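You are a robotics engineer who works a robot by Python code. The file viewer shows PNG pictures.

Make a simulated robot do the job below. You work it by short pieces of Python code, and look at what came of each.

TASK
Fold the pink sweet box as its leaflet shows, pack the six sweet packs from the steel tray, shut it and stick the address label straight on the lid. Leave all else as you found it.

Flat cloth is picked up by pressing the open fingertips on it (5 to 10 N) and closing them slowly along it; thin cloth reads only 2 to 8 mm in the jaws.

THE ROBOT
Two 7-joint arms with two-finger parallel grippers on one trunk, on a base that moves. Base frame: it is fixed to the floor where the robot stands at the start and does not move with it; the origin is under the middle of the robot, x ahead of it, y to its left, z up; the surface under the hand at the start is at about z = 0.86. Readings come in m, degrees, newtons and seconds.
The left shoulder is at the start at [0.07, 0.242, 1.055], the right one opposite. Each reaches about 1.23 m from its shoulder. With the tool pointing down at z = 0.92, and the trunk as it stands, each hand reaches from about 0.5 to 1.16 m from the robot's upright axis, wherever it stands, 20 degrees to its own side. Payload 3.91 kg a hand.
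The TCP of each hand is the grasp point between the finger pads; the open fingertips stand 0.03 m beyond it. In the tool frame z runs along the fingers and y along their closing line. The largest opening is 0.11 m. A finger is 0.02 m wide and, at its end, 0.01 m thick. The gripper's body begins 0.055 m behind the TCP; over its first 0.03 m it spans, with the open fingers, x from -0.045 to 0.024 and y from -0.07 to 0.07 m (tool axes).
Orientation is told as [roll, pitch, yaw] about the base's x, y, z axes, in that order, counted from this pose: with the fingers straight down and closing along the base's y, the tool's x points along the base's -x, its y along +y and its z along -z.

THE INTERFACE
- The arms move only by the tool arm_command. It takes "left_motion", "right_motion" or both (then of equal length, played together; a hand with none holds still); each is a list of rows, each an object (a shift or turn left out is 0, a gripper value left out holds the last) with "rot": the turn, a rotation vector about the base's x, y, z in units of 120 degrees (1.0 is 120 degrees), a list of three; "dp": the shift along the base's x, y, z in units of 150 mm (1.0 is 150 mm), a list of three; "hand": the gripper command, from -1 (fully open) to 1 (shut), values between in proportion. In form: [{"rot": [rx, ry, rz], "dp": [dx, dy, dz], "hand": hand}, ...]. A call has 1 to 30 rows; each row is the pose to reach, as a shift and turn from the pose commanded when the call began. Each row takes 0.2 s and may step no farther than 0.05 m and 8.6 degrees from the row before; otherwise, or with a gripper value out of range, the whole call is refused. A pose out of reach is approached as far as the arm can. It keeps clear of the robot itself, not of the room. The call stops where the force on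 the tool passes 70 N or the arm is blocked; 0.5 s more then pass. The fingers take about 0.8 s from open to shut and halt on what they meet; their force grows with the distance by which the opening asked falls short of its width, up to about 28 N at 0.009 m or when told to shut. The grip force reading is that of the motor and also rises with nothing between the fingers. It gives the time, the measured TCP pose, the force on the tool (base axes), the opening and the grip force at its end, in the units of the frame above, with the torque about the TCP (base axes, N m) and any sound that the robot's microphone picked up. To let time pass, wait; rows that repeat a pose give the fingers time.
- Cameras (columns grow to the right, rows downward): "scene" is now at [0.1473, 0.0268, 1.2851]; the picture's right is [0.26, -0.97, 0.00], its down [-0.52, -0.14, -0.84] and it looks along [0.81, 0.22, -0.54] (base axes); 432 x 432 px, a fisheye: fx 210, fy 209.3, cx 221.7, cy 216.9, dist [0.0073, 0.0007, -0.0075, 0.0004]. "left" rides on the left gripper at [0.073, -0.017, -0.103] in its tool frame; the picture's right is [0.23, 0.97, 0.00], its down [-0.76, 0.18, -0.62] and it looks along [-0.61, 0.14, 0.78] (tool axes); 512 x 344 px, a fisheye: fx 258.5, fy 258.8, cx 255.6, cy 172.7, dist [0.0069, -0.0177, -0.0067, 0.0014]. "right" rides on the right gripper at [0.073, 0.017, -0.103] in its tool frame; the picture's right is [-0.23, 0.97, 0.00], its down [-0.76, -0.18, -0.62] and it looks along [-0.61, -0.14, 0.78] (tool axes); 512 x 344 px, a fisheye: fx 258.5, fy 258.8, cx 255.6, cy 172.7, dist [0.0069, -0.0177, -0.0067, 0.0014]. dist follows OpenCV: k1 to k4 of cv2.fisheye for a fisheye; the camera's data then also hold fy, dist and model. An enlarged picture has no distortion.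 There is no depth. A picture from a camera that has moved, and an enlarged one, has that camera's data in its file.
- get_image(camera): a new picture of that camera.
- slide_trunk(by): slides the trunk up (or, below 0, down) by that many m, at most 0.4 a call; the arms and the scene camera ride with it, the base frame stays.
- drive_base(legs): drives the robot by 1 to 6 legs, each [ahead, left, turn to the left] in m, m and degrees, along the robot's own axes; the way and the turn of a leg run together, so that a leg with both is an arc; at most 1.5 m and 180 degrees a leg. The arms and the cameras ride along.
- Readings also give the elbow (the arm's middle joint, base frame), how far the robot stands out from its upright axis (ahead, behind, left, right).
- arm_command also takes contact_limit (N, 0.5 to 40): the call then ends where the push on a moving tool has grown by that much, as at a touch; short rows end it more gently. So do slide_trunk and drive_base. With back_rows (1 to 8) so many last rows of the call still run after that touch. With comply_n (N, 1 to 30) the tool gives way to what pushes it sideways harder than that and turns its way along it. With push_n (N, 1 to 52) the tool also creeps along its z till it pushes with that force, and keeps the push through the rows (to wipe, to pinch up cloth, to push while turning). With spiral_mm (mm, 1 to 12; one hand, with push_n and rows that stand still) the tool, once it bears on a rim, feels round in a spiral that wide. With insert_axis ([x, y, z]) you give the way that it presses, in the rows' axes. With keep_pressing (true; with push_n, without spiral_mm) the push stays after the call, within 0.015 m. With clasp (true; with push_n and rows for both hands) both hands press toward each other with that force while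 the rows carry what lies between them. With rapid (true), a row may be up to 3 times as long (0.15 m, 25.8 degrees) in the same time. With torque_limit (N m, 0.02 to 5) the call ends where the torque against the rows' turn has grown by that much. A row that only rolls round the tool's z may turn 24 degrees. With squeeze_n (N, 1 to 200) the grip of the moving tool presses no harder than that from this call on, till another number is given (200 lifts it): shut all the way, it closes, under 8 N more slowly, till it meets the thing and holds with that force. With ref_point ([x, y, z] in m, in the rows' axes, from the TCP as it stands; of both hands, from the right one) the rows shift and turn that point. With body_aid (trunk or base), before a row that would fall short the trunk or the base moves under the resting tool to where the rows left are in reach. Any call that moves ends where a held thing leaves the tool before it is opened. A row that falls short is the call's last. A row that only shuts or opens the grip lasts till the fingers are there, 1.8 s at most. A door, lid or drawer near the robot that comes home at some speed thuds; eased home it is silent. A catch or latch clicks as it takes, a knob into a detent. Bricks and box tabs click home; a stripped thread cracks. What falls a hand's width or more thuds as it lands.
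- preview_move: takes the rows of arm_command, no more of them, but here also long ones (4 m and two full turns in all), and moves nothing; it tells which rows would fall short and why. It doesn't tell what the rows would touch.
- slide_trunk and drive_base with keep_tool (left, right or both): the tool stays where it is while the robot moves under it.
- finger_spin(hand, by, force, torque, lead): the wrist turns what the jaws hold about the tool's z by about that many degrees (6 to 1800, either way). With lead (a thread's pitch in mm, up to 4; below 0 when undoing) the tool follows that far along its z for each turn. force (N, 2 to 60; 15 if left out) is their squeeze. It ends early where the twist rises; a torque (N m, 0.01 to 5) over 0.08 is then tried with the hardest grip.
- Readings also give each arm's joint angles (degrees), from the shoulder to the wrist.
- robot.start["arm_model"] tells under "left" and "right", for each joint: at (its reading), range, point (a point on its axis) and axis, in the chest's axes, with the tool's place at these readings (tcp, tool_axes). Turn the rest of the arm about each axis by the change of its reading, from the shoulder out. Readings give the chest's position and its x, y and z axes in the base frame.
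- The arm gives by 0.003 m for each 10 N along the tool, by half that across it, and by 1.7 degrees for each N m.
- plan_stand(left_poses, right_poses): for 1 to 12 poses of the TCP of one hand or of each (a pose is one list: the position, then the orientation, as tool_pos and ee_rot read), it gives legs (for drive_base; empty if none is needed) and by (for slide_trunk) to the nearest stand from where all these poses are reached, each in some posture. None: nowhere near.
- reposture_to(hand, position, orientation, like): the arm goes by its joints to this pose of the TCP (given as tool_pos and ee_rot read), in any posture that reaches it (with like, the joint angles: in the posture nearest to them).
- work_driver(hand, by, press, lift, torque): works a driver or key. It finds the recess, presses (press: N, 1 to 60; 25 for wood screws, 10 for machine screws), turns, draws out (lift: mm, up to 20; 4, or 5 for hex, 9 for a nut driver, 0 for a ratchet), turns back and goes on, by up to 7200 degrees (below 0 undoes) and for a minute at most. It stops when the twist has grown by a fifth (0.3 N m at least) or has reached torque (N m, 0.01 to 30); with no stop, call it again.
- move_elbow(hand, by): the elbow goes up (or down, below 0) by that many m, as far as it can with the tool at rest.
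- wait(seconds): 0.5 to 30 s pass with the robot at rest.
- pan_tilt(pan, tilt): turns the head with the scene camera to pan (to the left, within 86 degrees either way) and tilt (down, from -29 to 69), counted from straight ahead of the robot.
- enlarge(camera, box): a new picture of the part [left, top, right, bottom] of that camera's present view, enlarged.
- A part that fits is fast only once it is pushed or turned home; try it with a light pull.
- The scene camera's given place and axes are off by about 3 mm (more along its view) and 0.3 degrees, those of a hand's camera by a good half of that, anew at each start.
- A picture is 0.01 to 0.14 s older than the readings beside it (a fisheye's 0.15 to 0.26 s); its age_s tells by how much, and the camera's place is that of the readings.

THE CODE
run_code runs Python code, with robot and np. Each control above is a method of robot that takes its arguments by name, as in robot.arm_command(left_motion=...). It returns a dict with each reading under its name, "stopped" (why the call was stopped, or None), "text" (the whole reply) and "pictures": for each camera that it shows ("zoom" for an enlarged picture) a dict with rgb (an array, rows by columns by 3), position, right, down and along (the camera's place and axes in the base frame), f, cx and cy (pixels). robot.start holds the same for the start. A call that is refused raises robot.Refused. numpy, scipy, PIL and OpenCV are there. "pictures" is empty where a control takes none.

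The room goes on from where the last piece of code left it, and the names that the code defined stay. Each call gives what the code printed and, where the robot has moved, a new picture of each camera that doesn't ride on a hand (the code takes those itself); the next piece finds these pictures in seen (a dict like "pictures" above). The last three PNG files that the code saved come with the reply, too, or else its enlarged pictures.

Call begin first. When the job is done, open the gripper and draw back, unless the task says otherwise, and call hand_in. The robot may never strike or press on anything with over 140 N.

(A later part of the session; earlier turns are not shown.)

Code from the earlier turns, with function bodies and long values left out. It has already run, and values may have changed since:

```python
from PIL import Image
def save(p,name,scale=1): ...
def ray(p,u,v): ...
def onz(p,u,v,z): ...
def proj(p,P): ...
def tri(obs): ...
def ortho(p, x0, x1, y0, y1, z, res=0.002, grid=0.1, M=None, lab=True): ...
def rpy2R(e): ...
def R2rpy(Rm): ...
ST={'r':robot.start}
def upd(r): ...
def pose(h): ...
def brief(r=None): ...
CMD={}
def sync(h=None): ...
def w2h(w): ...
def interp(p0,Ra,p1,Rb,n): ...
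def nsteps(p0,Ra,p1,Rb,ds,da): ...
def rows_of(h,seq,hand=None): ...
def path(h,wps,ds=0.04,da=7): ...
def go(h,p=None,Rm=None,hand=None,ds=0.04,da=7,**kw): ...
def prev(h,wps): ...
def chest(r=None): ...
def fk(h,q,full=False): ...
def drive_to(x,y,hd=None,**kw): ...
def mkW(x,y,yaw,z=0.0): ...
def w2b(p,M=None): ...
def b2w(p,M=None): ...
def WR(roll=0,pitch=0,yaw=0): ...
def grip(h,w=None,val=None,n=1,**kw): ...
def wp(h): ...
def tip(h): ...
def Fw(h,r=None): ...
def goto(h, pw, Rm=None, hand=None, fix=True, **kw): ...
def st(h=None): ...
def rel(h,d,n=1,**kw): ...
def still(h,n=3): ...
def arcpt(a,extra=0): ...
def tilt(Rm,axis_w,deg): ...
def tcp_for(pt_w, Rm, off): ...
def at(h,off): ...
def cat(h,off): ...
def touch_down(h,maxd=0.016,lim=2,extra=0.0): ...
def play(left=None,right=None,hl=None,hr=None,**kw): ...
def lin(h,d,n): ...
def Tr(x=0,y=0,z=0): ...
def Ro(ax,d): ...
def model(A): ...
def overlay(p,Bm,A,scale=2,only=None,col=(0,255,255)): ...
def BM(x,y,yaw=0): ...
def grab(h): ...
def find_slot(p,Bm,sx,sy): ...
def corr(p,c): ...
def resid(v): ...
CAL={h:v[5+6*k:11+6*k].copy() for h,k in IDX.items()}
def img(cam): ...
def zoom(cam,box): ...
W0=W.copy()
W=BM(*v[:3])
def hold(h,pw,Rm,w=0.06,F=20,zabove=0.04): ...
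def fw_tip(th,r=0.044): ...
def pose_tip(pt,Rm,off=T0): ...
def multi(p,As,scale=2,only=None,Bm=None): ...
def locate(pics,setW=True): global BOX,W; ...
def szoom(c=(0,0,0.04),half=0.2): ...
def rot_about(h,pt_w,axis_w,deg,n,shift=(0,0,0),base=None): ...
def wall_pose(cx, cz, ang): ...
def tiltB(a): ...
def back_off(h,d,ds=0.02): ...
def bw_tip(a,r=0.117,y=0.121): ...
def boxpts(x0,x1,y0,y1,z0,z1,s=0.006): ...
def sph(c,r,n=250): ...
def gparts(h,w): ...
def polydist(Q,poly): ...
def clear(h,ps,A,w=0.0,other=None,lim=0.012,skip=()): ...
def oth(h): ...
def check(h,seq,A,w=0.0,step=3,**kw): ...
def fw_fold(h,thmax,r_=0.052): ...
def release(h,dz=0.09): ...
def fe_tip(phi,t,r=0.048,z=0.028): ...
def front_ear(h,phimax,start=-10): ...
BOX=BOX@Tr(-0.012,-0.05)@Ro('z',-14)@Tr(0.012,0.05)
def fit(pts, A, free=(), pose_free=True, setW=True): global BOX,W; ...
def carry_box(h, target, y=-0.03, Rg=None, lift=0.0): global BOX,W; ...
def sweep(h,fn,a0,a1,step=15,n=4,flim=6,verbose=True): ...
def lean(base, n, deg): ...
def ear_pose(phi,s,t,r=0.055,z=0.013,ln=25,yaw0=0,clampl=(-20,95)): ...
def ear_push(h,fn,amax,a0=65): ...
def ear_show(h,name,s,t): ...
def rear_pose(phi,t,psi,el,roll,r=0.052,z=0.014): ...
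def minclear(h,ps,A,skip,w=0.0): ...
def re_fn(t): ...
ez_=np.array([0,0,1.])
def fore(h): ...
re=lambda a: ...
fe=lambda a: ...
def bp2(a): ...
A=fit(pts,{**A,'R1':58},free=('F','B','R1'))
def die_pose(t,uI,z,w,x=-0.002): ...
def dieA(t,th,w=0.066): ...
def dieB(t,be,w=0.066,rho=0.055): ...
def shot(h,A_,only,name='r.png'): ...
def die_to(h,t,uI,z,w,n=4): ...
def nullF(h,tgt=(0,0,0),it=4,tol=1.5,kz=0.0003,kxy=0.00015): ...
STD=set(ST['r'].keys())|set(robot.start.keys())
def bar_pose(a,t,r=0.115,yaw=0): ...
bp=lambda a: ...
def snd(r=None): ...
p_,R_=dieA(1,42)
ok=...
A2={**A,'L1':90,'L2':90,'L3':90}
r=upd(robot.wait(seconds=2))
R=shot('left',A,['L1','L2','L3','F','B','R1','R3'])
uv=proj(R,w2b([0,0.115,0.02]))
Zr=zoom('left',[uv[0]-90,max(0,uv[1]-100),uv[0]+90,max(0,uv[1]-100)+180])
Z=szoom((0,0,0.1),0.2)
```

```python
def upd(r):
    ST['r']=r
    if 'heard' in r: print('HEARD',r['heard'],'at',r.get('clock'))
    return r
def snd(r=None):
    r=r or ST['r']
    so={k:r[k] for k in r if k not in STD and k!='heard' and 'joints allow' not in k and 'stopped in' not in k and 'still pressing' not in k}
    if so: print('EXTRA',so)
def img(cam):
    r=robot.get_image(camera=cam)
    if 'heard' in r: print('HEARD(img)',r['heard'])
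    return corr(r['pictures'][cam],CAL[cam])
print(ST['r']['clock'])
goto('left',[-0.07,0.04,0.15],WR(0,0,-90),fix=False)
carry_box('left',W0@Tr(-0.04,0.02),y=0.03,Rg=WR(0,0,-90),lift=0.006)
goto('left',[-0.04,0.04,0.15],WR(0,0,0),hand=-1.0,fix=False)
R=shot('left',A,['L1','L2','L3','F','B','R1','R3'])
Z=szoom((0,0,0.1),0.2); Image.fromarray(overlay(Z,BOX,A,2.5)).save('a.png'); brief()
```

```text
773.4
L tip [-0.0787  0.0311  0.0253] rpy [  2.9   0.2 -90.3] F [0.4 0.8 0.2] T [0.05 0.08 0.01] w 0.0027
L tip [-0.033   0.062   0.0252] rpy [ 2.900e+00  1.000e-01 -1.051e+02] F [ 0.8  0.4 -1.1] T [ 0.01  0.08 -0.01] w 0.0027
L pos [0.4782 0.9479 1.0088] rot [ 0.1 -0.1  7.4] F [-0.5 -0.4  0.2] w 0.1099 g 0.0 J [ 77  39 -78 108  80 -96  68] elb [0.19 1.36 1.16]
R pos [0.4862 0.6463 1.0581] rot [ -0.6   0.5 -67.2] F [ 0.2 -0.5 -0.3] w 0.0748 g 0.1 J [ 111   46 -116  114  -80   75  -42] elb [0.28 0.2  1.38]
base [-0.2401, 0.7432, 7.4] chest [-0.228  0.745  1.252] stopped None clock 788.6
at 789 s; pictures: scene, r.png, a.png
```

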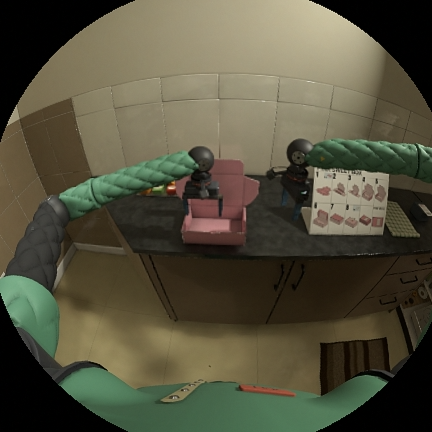

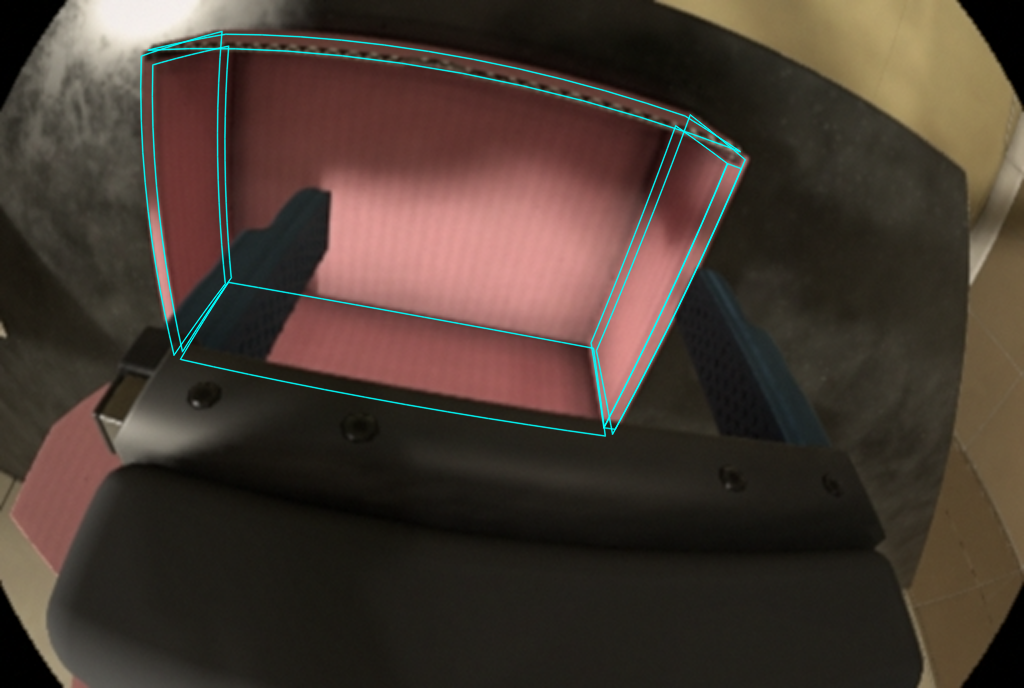

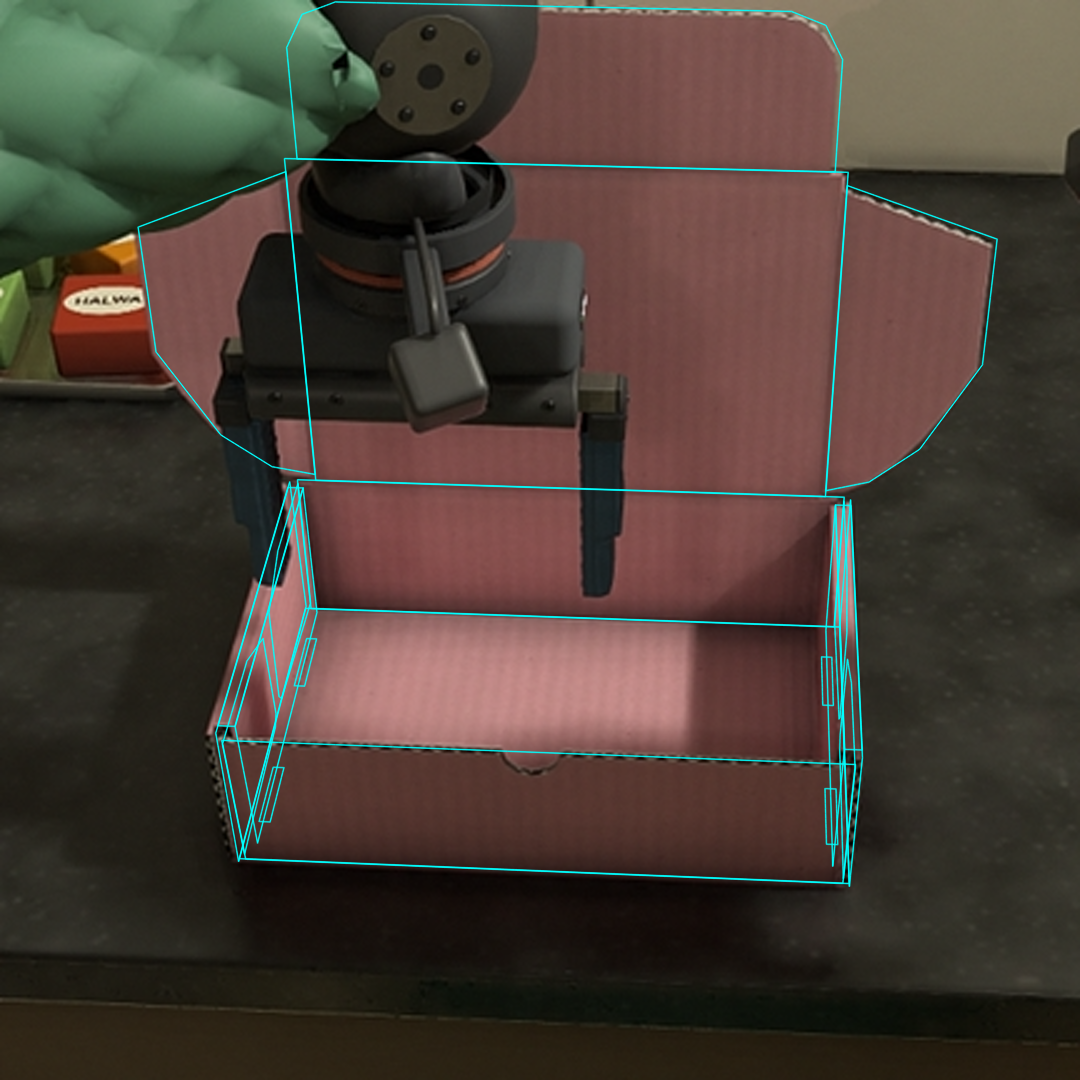

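```python
def hzoom(h,pw,half_px,P=None):
    P=P or img(h); uv=proj(P,w2b(pw)); x0=int(np.clip(uv[0]-half_px,0,512-2*half_px)); y0=int(np.clip(uv[1]-half_px,0,344-2*half_px))
    return zoom(h,[x0,y0,x0+2*half_px,y0+2*half_px])
def stretch(a):
    a=np.asarray(a).astype(float); lo,hi=np.percentile(a,0.5),np.percentile(a,99.5); return (np.clip((a-lo)/(hi-lo),0,1)**0.8*255).astype('uint8')
goto('left',[-0.02,0.0,0.10],WR(0,0,0),hand=-1.0,fix=False); upd(robot.wait(seconds=0.5)); P=img('left')
ims=[stretch(hzoom('left',[x,y,0.003],30,P)['rgb']) for x in (-0.04,0.04) for y in (-0.113,0.113)]
Image.fromarray(np.vstack([np.hstack(ims[:2]),np.hstack(ims[2:])])).save('a.png')
```

```text
at 790 s; pictures: scene, a.png
```

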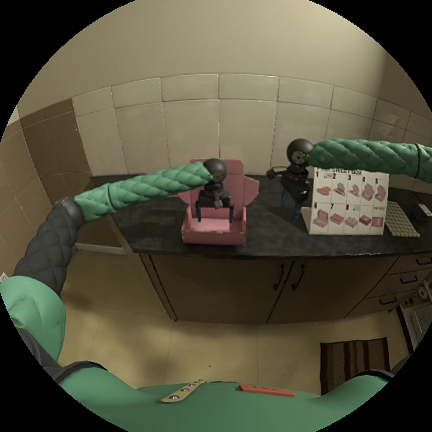

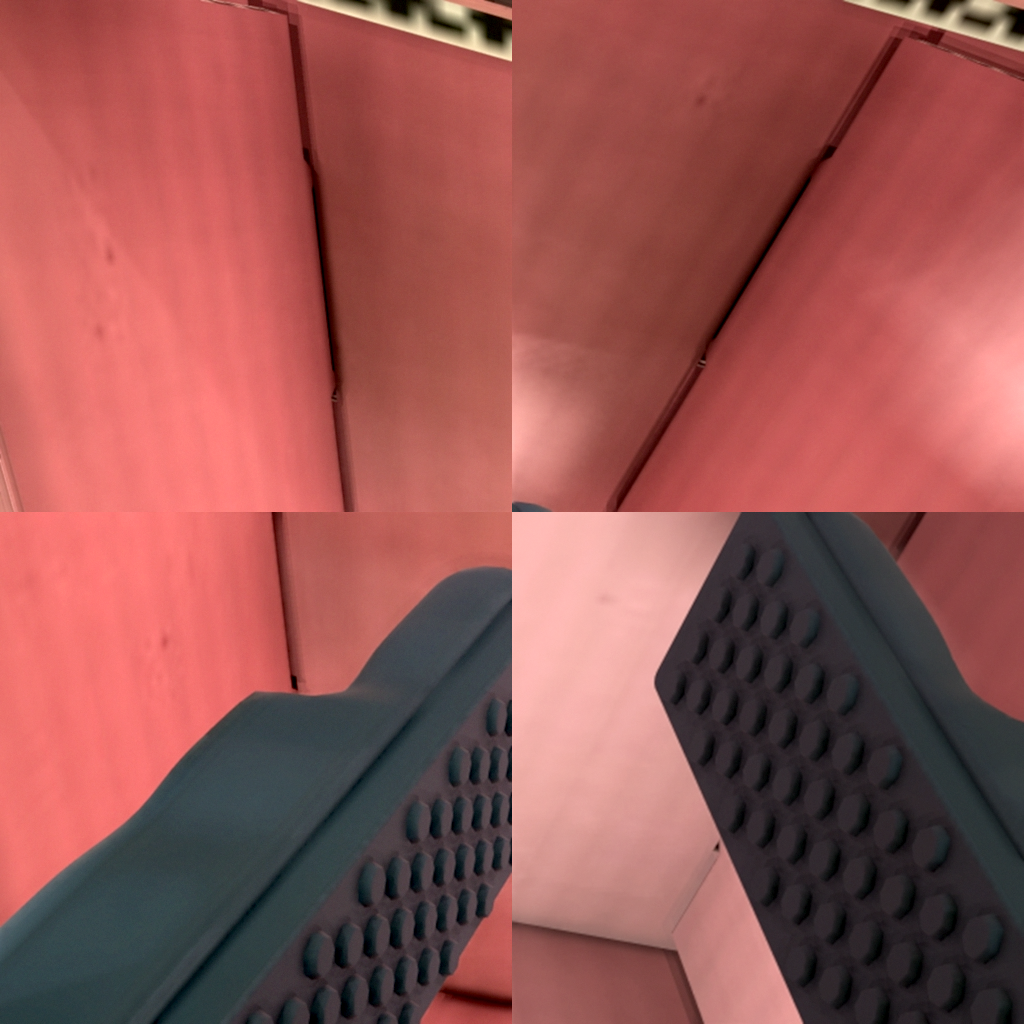

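```python
goto('left',[-0.002,0.1175,0.12],WR(0,0,0),hand=w2h(0.035))
goto('left',[-0.002,0.1175,0.05],WR(0,0,0),ds=0.02)
r=grip('left',val=1.0,n=3); st('left'); print(r['left_grip_force'])
r=rel('left',[0,0,0.015],5); st('left')
r=upd(robot.wait(seconds=1.5))
r=rel('left',[0,0,0.12],5); st('left')
PL=CMD['left']
Rlook=WR(0,-100,0)
print(prev('right',[pose_tip([-0.16,-0.1,0.08],WR(0,-50,-30)),pose_tip([-0.14,0.0,0.06],WR(0,-85,0))]))
Z=szoom((0,0,0.2),0.22); save(Z,'a.png',2)
```

```text
L tip [-0.0025  0.1165  0.02  ] rpy [-0.1  0.2 -0. ] F [ 0.9 -0.8  1. ] T [-0.02  0.06  0.04] w 0.0089
27.7
L tip [-0.0024  0.1169  0.0332] rpy [-0.   0.2 -0. ] F [ 0.2  0.5 -1.5] T [ 0.1   0.01 -0.01] w 0.0089
L tip [-0.0013  0.1149  0.1554] rpy [-0.   0.2 -0. ] F [ 0.2  0.2 -1. ] T [0.09 0.01 0.04] w 0.0089
every row is in reach
at 799 s; pictures: scene, a.png
```

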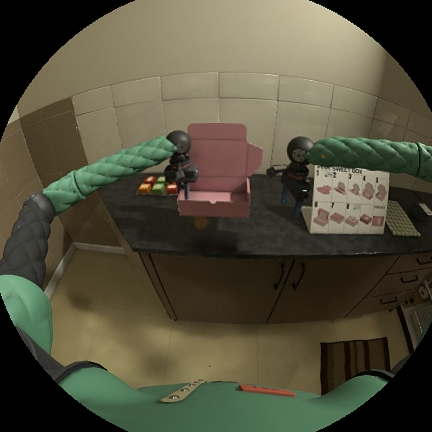

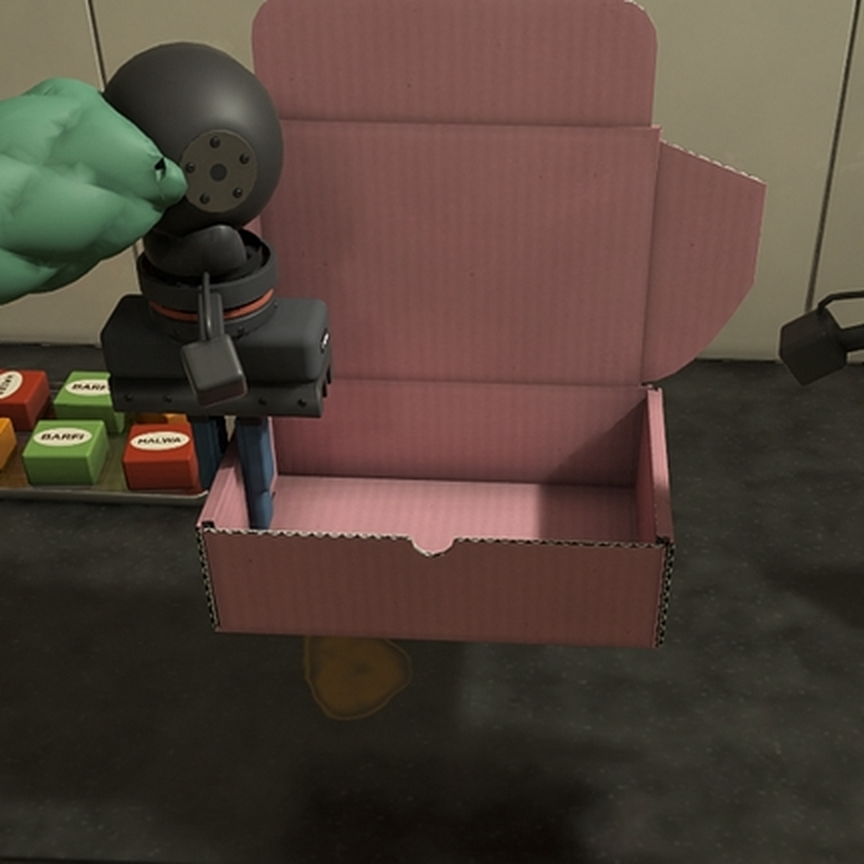

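```python
sync('right')
seq=path('right',[pose_tip([-0.18,-0.16,0.10],WR(0,-40,-30)),pose_tip([-0.13,0.0,0.045],WR(0,-85,0))])
play(right=seq,hr=-1.0); upd(robot.wait(seconds=0.5)); P=img('right'); save(P,'r.png',2)
ims=[stretch(hzoom('right',[0,y,0.135],32,P)['rgb']) for y in (-0.114,0.114)]
Image.fromarray(np.hstack(ims)).save('a.png'); brief()
```

```text
L pos [0.5048 1.029  1.0447] rot [-0.3 -0.2  7.3] F [-0.7  0.4 -0.9] w 0.0089 g 28.0 J [ 80  44 -77 104  84 -97  59] elb [0.16 1.39 1.18]
R pos [0.3637 0.8956 0.9064] rot [  1.  -85.3   6.6] F [ 0.2  0.5 -0.4] w 0.1097 g 0.0 J [ 104   -8 -146  122 -162  110  -25] elb [0.37 0.68 1.35]
base [-0.2401, 0.7432, 7.4] chest [-0.229  0.75   1.248] stopped None clock 804.4
at 804 s; pictures: scene, r.png, a.png
```

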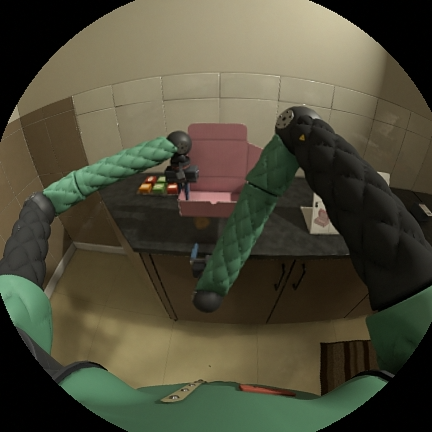

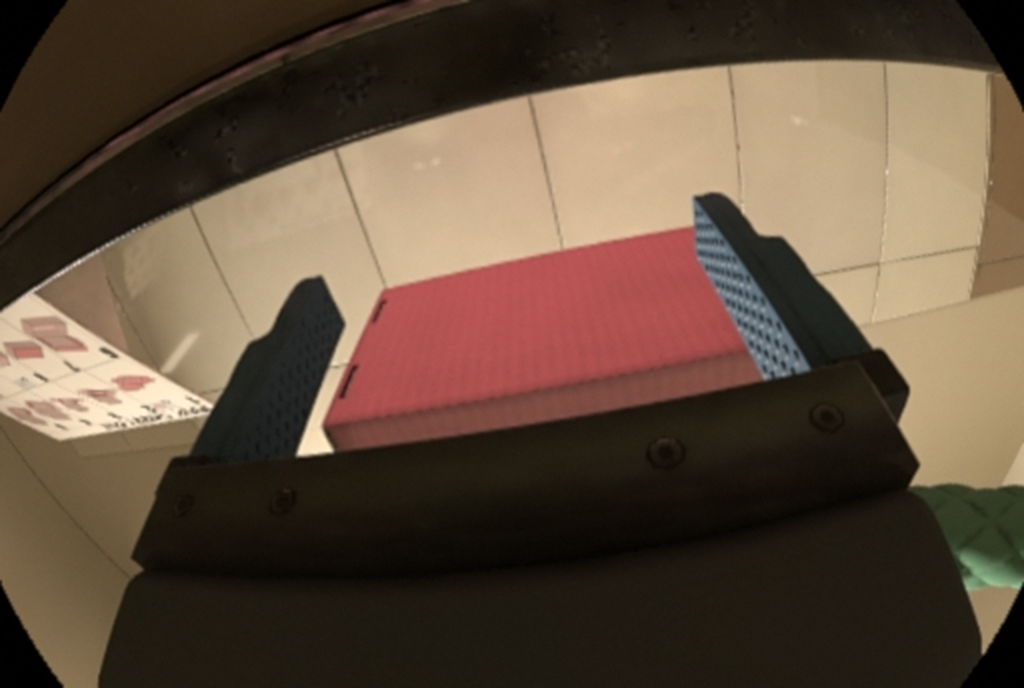

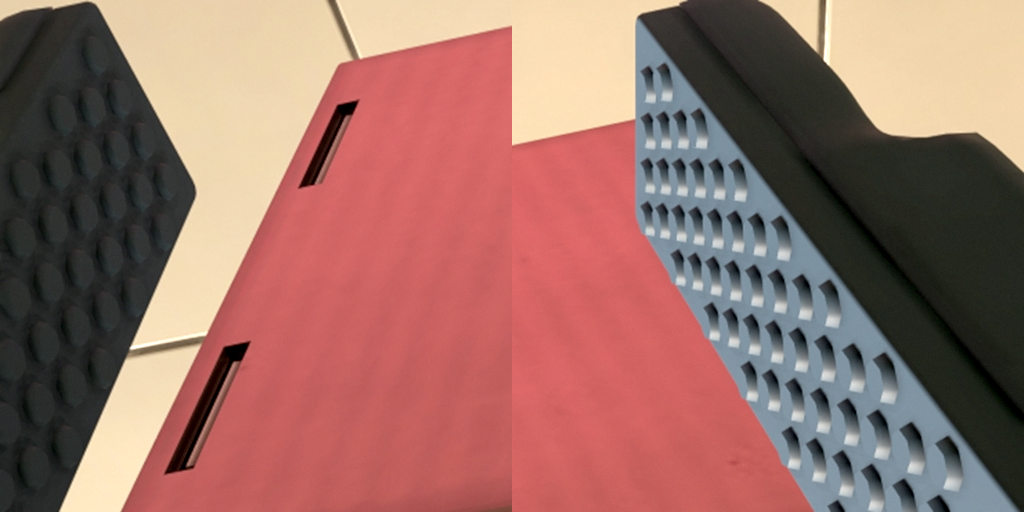

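```python
grip('right',val=1.0); upd(robot.wait(seconds=0.5)); P=img('right')
ims=[stretch(hzoom('right',[0,y,0.135],32,P)['rgb']) for y in (-0.114,0.114)]
Image.fromarray(np.hstack(ims)).resize((1536,768),Image.LANCZOS).save('a.png')
```

```text
at 806 s; pictures: scene, a.png
```

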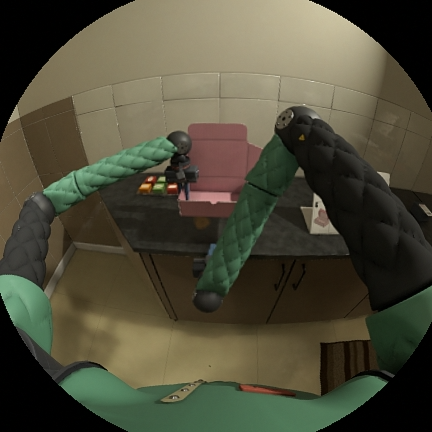

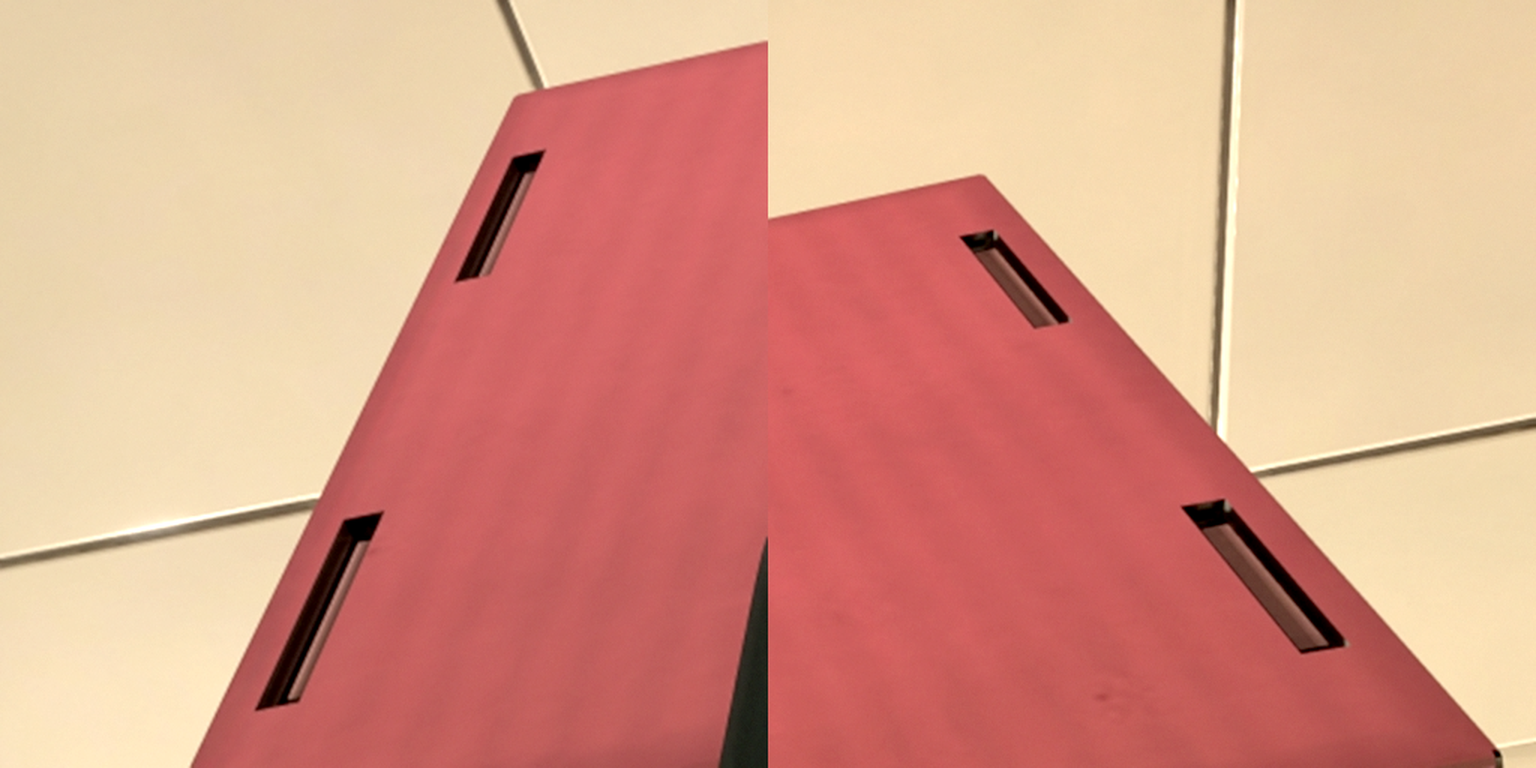

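```python
sync('right')
play(right=path('right',[pose_tip([-0.18,-0.16,0.10],WR(0,-40,-10)),pose_tip([-0.10,-0.24,0.17],WR(0,0,0))]))
sync('left'); rel('left',[0.0,0.03,-0.10],5); rel('left',[0,0,-0.028],4)
r=go('left',CMD['left'][0]-ez_*0.014,None,ds=0.001,contact_limit=2.5); st('left')
for w in (0.014,0.025,0.035): grip('left',w=w,n=1)
BOX=BOX@Tr(0,0.03); W=BOX.copy(); rel('left',[0,0,0.075],3)
goto('left',[-0.04,0.04,0.15],WR(0,0,0),hand=-1.0,fix=False)
Lb=shot('left',A,['L1','L2','L3','F','B','R1','R3','base'],'l.png')
Zb=szoom((0,0,0.06),0.16); Image.fromarray(overlay(Zb,BOX,A,2.5,only=['L1','L2','L3','F','B','R1','R3','base'])).save('a.png')
def WR0(roll=0,pitch=0,yaw=0): return W0[:3,:3]@rpy2R([roll,pitch,yaw])
seq=path('left',[(w2b([-0.06,0.30,0.2],W0),WR0()),(w2b([0.19,0.36,0.17],W0),WR0())]); check('left',seq,A,0.11)
print(prev('left',[seq[-1],(w2b([0.33,0.44,0.04],W0),WR0())]))
```

```text
STOP: stopped in row 9 (left hand): the force on the tool changed by as much as w
L tip [-0.0018  0.147   0.0193] rpy [-0.2 -0.2 -0.1] F [ 0.1 -0.1 -1.5] T [ 0.1   0.01 -0.06] w 0.0089
left hand would fall short: row 2 (row 2: the arm is stretched; short by 0.088 m and 0.0 degrees; no clear posture reaches the last pose from here; it does with the base 0.2 m ahead and 0.0 to the left; with body_aid the robot looks for a place from which the rows are in reach)
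at 820 s; pictures: scene, l.png, a.png
```

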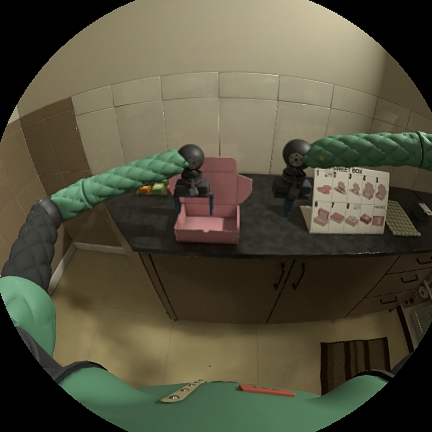

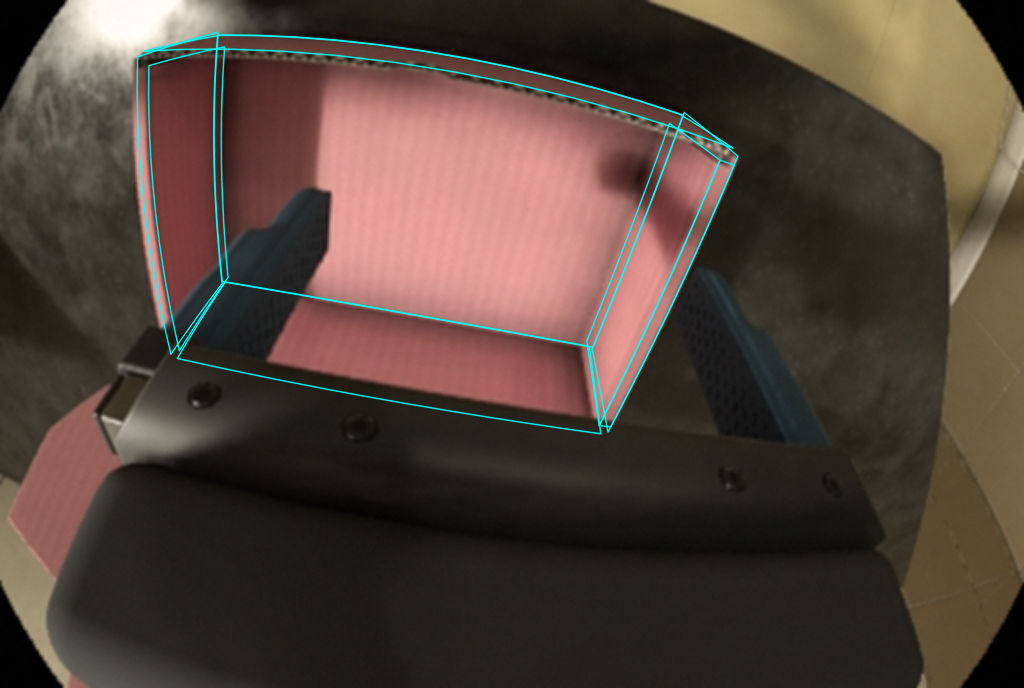

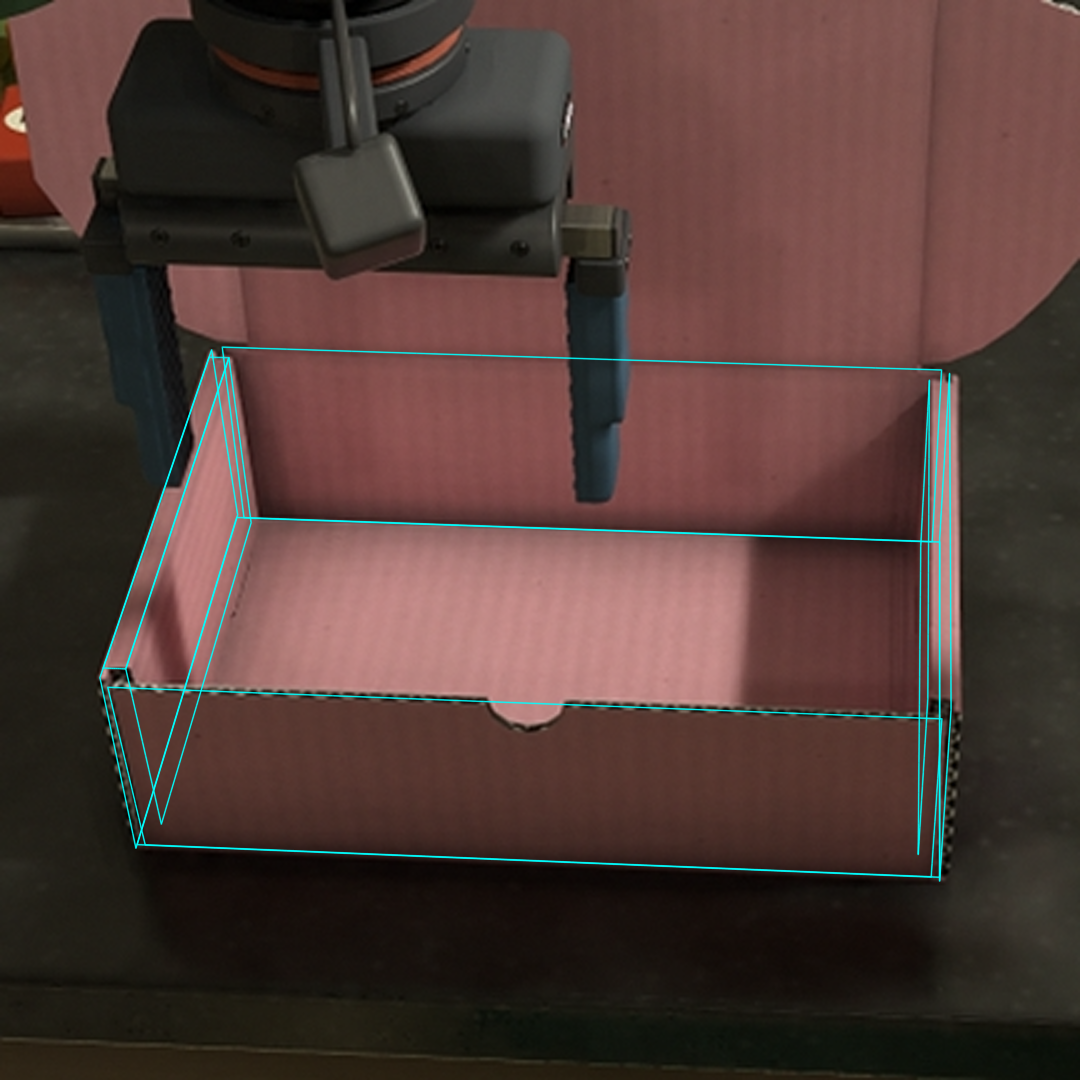

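```python
BOX=BOX@Tr(0.001,-0.001); W=BOX.copy(); A.update(F=87.5,B=85.5)
sync()
play(left=path('left',[(w2b([-0.06,0.34,0.2],W0),WR0())]),right=path('right',[(w2b([-0.21,-0.22,0.26],W0),WR0())]))
r=upd(robot.drive_base(legs=[[0.15,0,0]])); sync(); brief(); print(fore('right'))
go('left',w2b([0.17,0.36,0.16],W0),WR0()); upd(robot.wait(seconds=0.5)); T1=img('left')
T1z=hzoom('left',b2w(w2b([0.27,0.35,0.03],W0)),110,T1)
print(prev('left',[(w2b([0.25,0.36,0.13],W0),WR0()),(w2b([0.33,0.44,0.04],W0),WR0())]))
go('left',w2b([0.265,0.355,0.14],W0),WR0()); upd(robot.wait(seconds=0.5)); T2=img('left')
T2z=hzoom('left',b2w(w2b([0.27,0.35,0.03],W0)),125,T2)
save(T1z,'a.png',2); save(T2z,'b.png',2); brief()
```

```text
L pos [0.6029 1.2492 1.0627] rot [ 0.1 -0.1  7.4] F [ 0.3  0.6 -0.6] w 0.1095 g 0.1 J [ 79  61 -74 106  86 -97  43] elb [0.17 1.5  1.2 ]
R pos [0.5298 0.6751 1.1215] rot [0.  0.  7.5] F [-0.5 -0.6  0.3] w 0.0003 g 20.3 J [ 124   47 -121  127  -75   73 -109] elb [0.39 0.21 1.45]
base [-0.0887, 0.7625, 7.9] chest [-0.083  0.767  1.247] stopped None clock 824.9
0.239
every row is in reach
L pos [0.785  1.283  1.0002] rot [0.1 0.  7.4] F [-1.3 -0.5  0.4] w 0.1095 g 0.0 J [ 79  45 -77  75  81 -93  28] elb [0.29 1.42 1.17]
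R pos [0.5332 0.6751 1.119 ] rot [0.  0.1 7.4] F [ 0.1 -0.5 -0.7] w 0.0003 g 20.4 J [ 124   47 -120  127  -74   74 -109] elb [0.39 0.21 1.45]
base [-0.0891, 0.7625, 7.9] chest [-0.081  0.767  1.243] stopped None clock 828.6
at 829 s; pictures: scene, a.png, b.png
```

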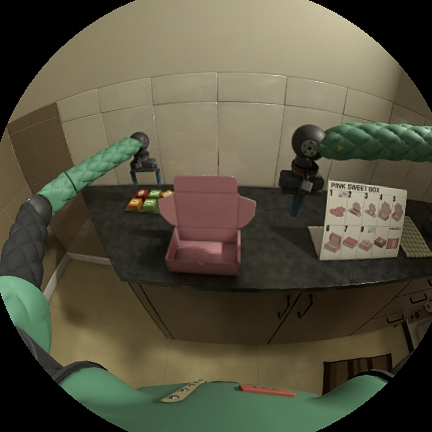

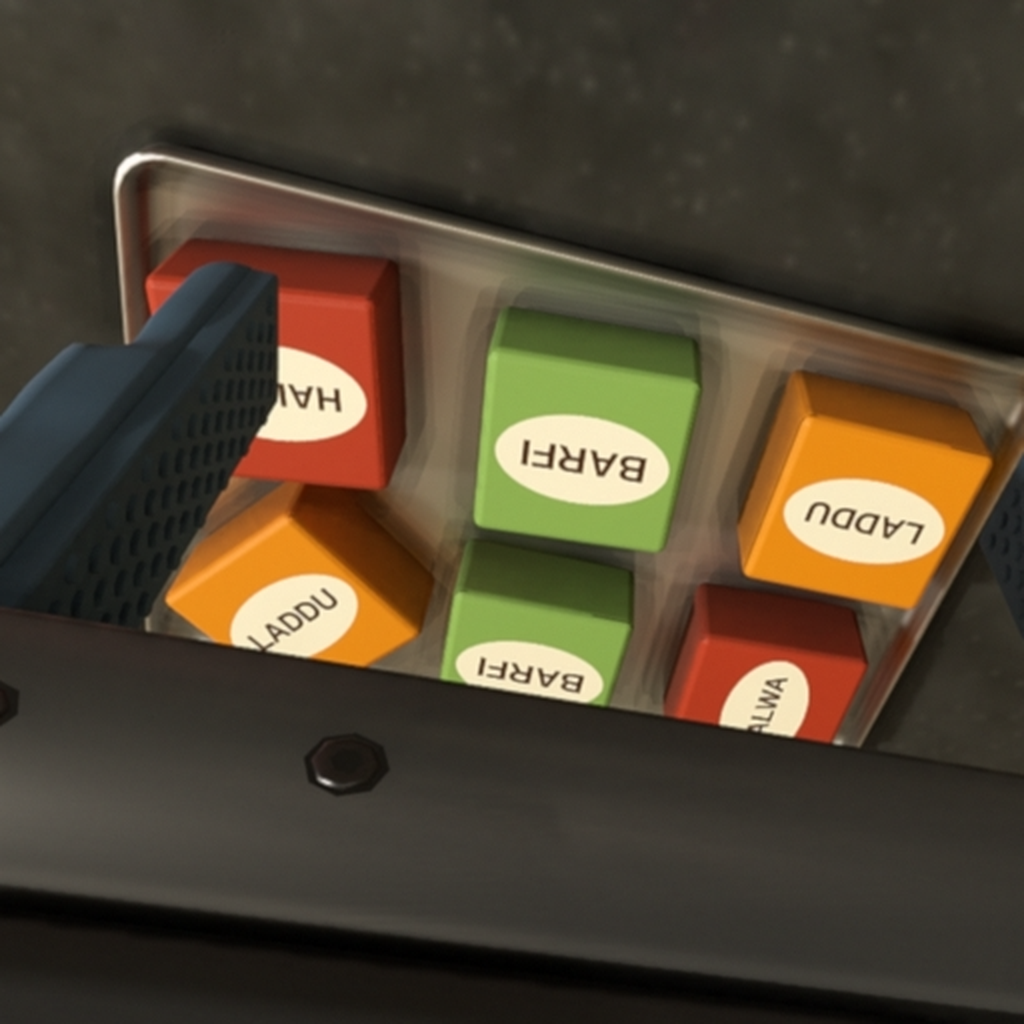

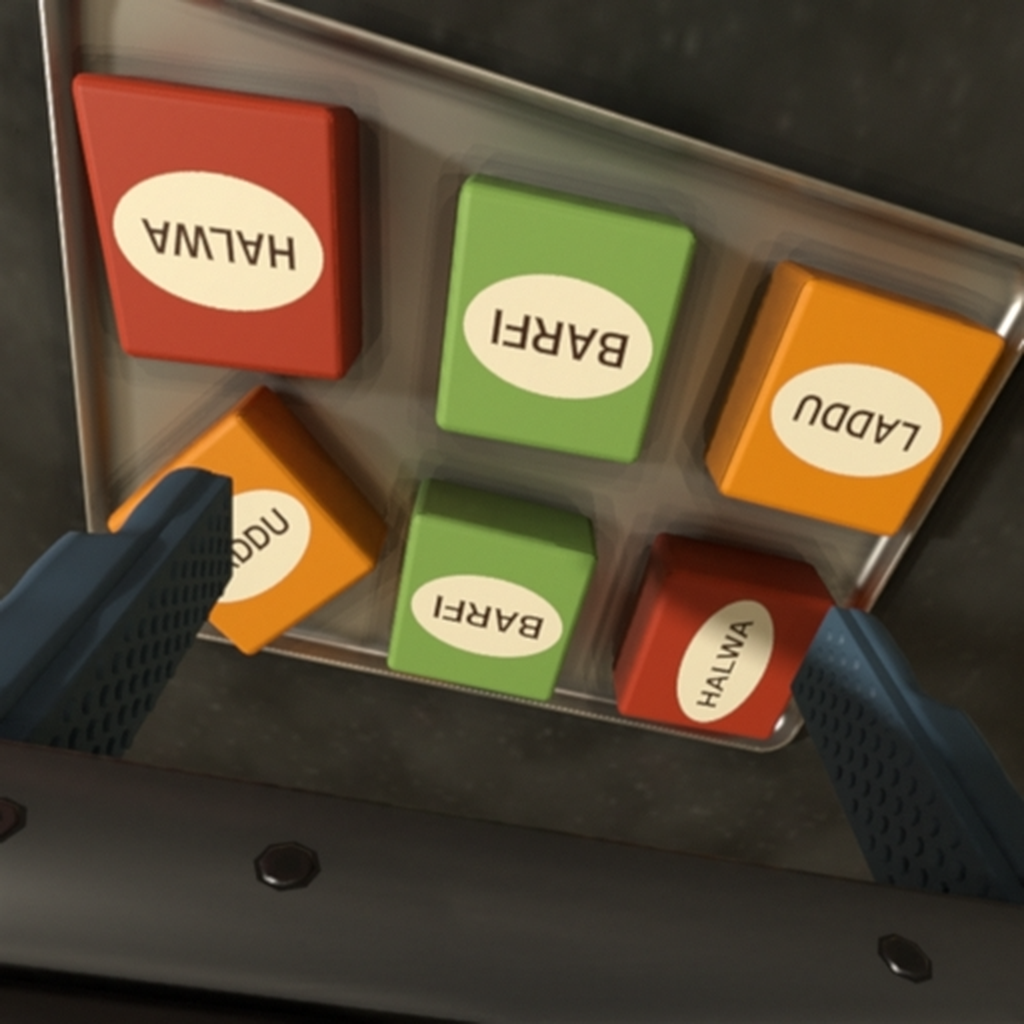

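```python
def q(p,u,v,s=2): return (p,(u+0.5)/s-0.5,(v+0.5)/s-0.5)
for a,b in [((582,460),(558,336)),((864,521),(856,420)),((529,674),(487,615))]:
    P,e=tri([q(T1z,*a),q(T2z,*b)]); print(b2w(P,W0).round(4),e)
P,e=tri([q(T1z,512,308),q(T2z,0,0)][:1]+[q(T2z,474,175)]); print('(rough)',b2w(P,W0).round(4),e)
P,e=tri([q(T1z,473,540),q(T2z,425,480)]); print('bottom',b2w(P,W0).round(4),e)
Image.fromarray(ortho(T2z,0.17,0.37,0.21,0.49,0.036,res=0.00025,grid=0.02,M=W0)).save('a.png')
```

```text
[0.2429 0.3541 0.0296] [[-0.6, -0.2], [0.7, 0.3]]
[0.2451 0.4357 0.0284] [[-0.4, -0.2], [0.5, 0.3]]
[0.3243 0.3523 0.0293] [[-0.4, -0.1], [0.5, 0.2]]
(rough) [2.179e-01 3.276e-01 1.000e-04] [[-2.0, -0.4], [2.2, 0.7]]
bottom [ 0.2988  0.3267 -0.0012] [[-1.2, -0.2], [1.3, 0.3]]
at 829 s; pictures: a.png
```

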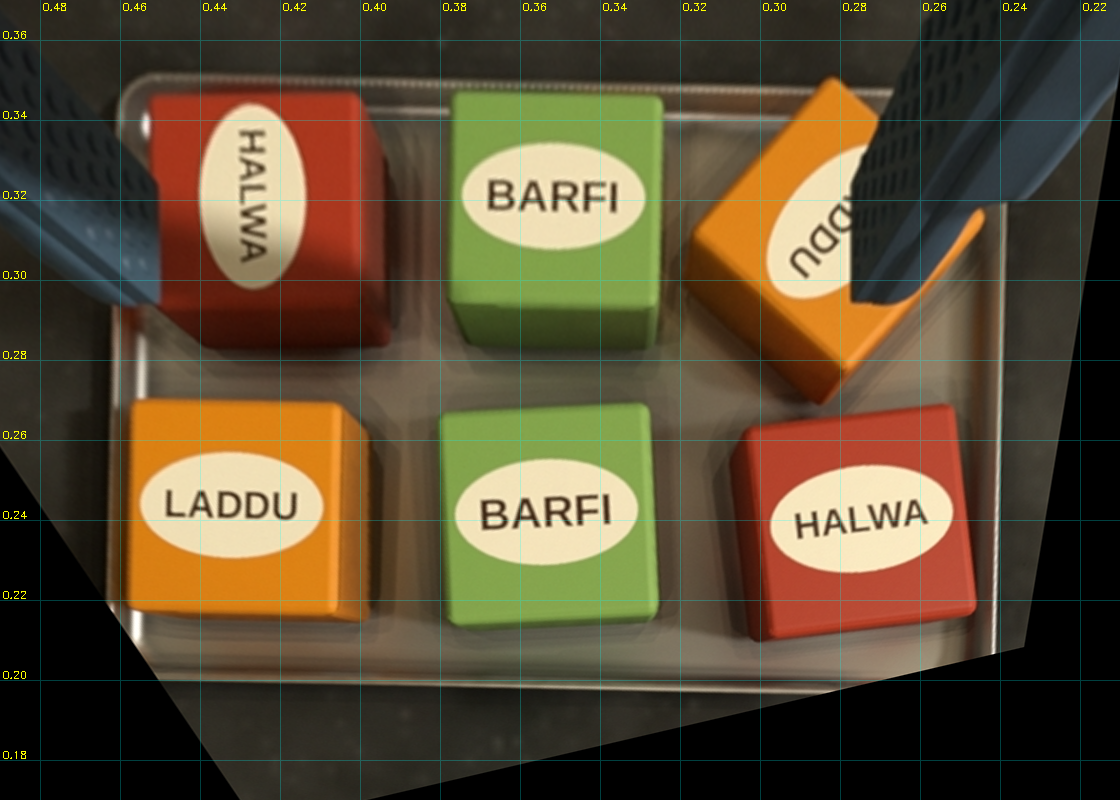

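```python
for z in (0.0,0.005,0.01,0.015,0.02):
    a=[b2w(onz(*q(T1z,*uv),0.86+z),W0)[:2] for uv in ((600,252),(900,328))]; b=[b2w(onz(*q(T2z,*uv),0.86+z),W0)[:2] for uv in ((500,76),(900,207))]
    print(z,np.round(a,4).tolist(),np.round(b,4).tolist())
def P3(u,v,z=0.031):   # pixel of the 0.036 top view -> W0 at height z
    P=w2b([0.37-v*0.00025,0.49-u*0.00025,0.036],W0); uv=proj(T2z,P); return b2w(onz(T2z,*uv,0.86+z),W0)
cor={'FR':[(746,429),(955,404),(977,612),(768,639)],'FM':[(440,412),(650,403),(659,615),(447,626)],'FL':[(132,399),(342,403),(336,614),(127,608)],
'BM':[(452,92),(664,96),(659,307),(448,302)],'BL':[(149,94),(359,92),(362,304),(152,305)],'BR':[(834,75),(986,215),(846,374),(692,235)]}
PK={}
for k,c in cor.items():
    Q=np.array([P3(*uv) for uv in c])[:,:2]; e=(Q[0]-Q[1]+Q[3]-Q[2])/2; f=(Q[0]-Q[3]+Q[1]-Q[2])/2
    yaw=(np.degrees(np.arctan2(-e[0],e[1]))+np.degrees(np.arctan2(f[1],f[0])))/2
    PK[k]=(Q.mean(0),yaw); print(k,Q.mean(0).round(4),round(yaw,1),np.linalg.norm(e).round(4),np.linalg.norm(f).round(4))
```

```text
0.0 [[0.1974, 0.3491], [0.1993, 0.4342]] [[0.1976, 0.3289], [0.1998, 0.4341]]
0.005 [[0.1956, 0.349], [0.1974, 0.4324]] [[0.1976, 0.3291], [0.1997, 0.4321]]
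0.01 [[0.1937, 0.3488], [0.1956, 0.4307]] [[0.1976, 0.3292], [0.1997, 0.4301]]
0.015 [[0.1919, 0.3487], [0.1937, 0.4289]] [[0.1976, 0.3294], [0.1997, 0.4281]]
0.02 [[0.1901, 0.3485], [0.1919, 0.4271]] [[0.1977, 0.3295], [0.1997, 0.4261]]
FR [0.2408 0.2731] 6.6 0.0539 0.0538
FM [0.2425 0.3531] 2.4 0.0541 0.0546
FL [0.2446 0.4337] -1.4 0.0537 0.0538
BM [0.3231 0.3514] -1.2 0.0542 0.0539
BL [0.3232 0.4283] 0.6 0.0538 0.0541
BR [0.3166 0.2788] -41.9 0.053 0.0545
at 829 s; pictures: none, as the robot has not moved
```

```python
def go0(h,p0,Rm,fix=True,**kw):
    return goto(h,b2w(w2b(p0,W0)),Rm,fix=fix,**kw)
def pick(k,dyaw=0,w=0.068):
    c,yaw=PK[k]; Rm=WR0(0,0,yaw+dyaw)
    go0('left',[c[0],c[1],0.082],Rm,hand=w2h(w))
    upd(robot.wait(seconds=0.5)); P=img('left')
    r=go('left',w2b([c[0],c[1],0.0435],W0),Rm,ds=0.005,contact_limit=4)
    if r['stopped']: st('left'); return False,P
    r=grip('left',val=1.0,n=1,squeeze_n=12); print(k,'w',r['left_width'],'g',r['left_grip_force'],Fw('left').round(1),b2w(pose('left')[0],W0).round(4))
    if not 0.048<r['left_width']<0.058: return False,P
    rel('left',[0,0,0.015],3); rel('left',[0,0,0.085],3); print('lifted',ST['r']['left_width'],Fw('left').round(1))
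    return True,P
ok,P=pick('FR')
save(P,'l.png',2); Z=szoom(b2w(w2b([0.27,0.33,0.05],W0)),0.16); save(Z,'a.png',2); save(img('left'),'b.png',2)
```

```text
FR w 0.0546 g 10.5 [-1.2 -0.2  2.9] [0.242  0.2747 0.0435]
lifted 0.0546 [-0.4 -0.2 -0.5]
at 837 s; pictures: scene, l.png, a.png, b.png
```

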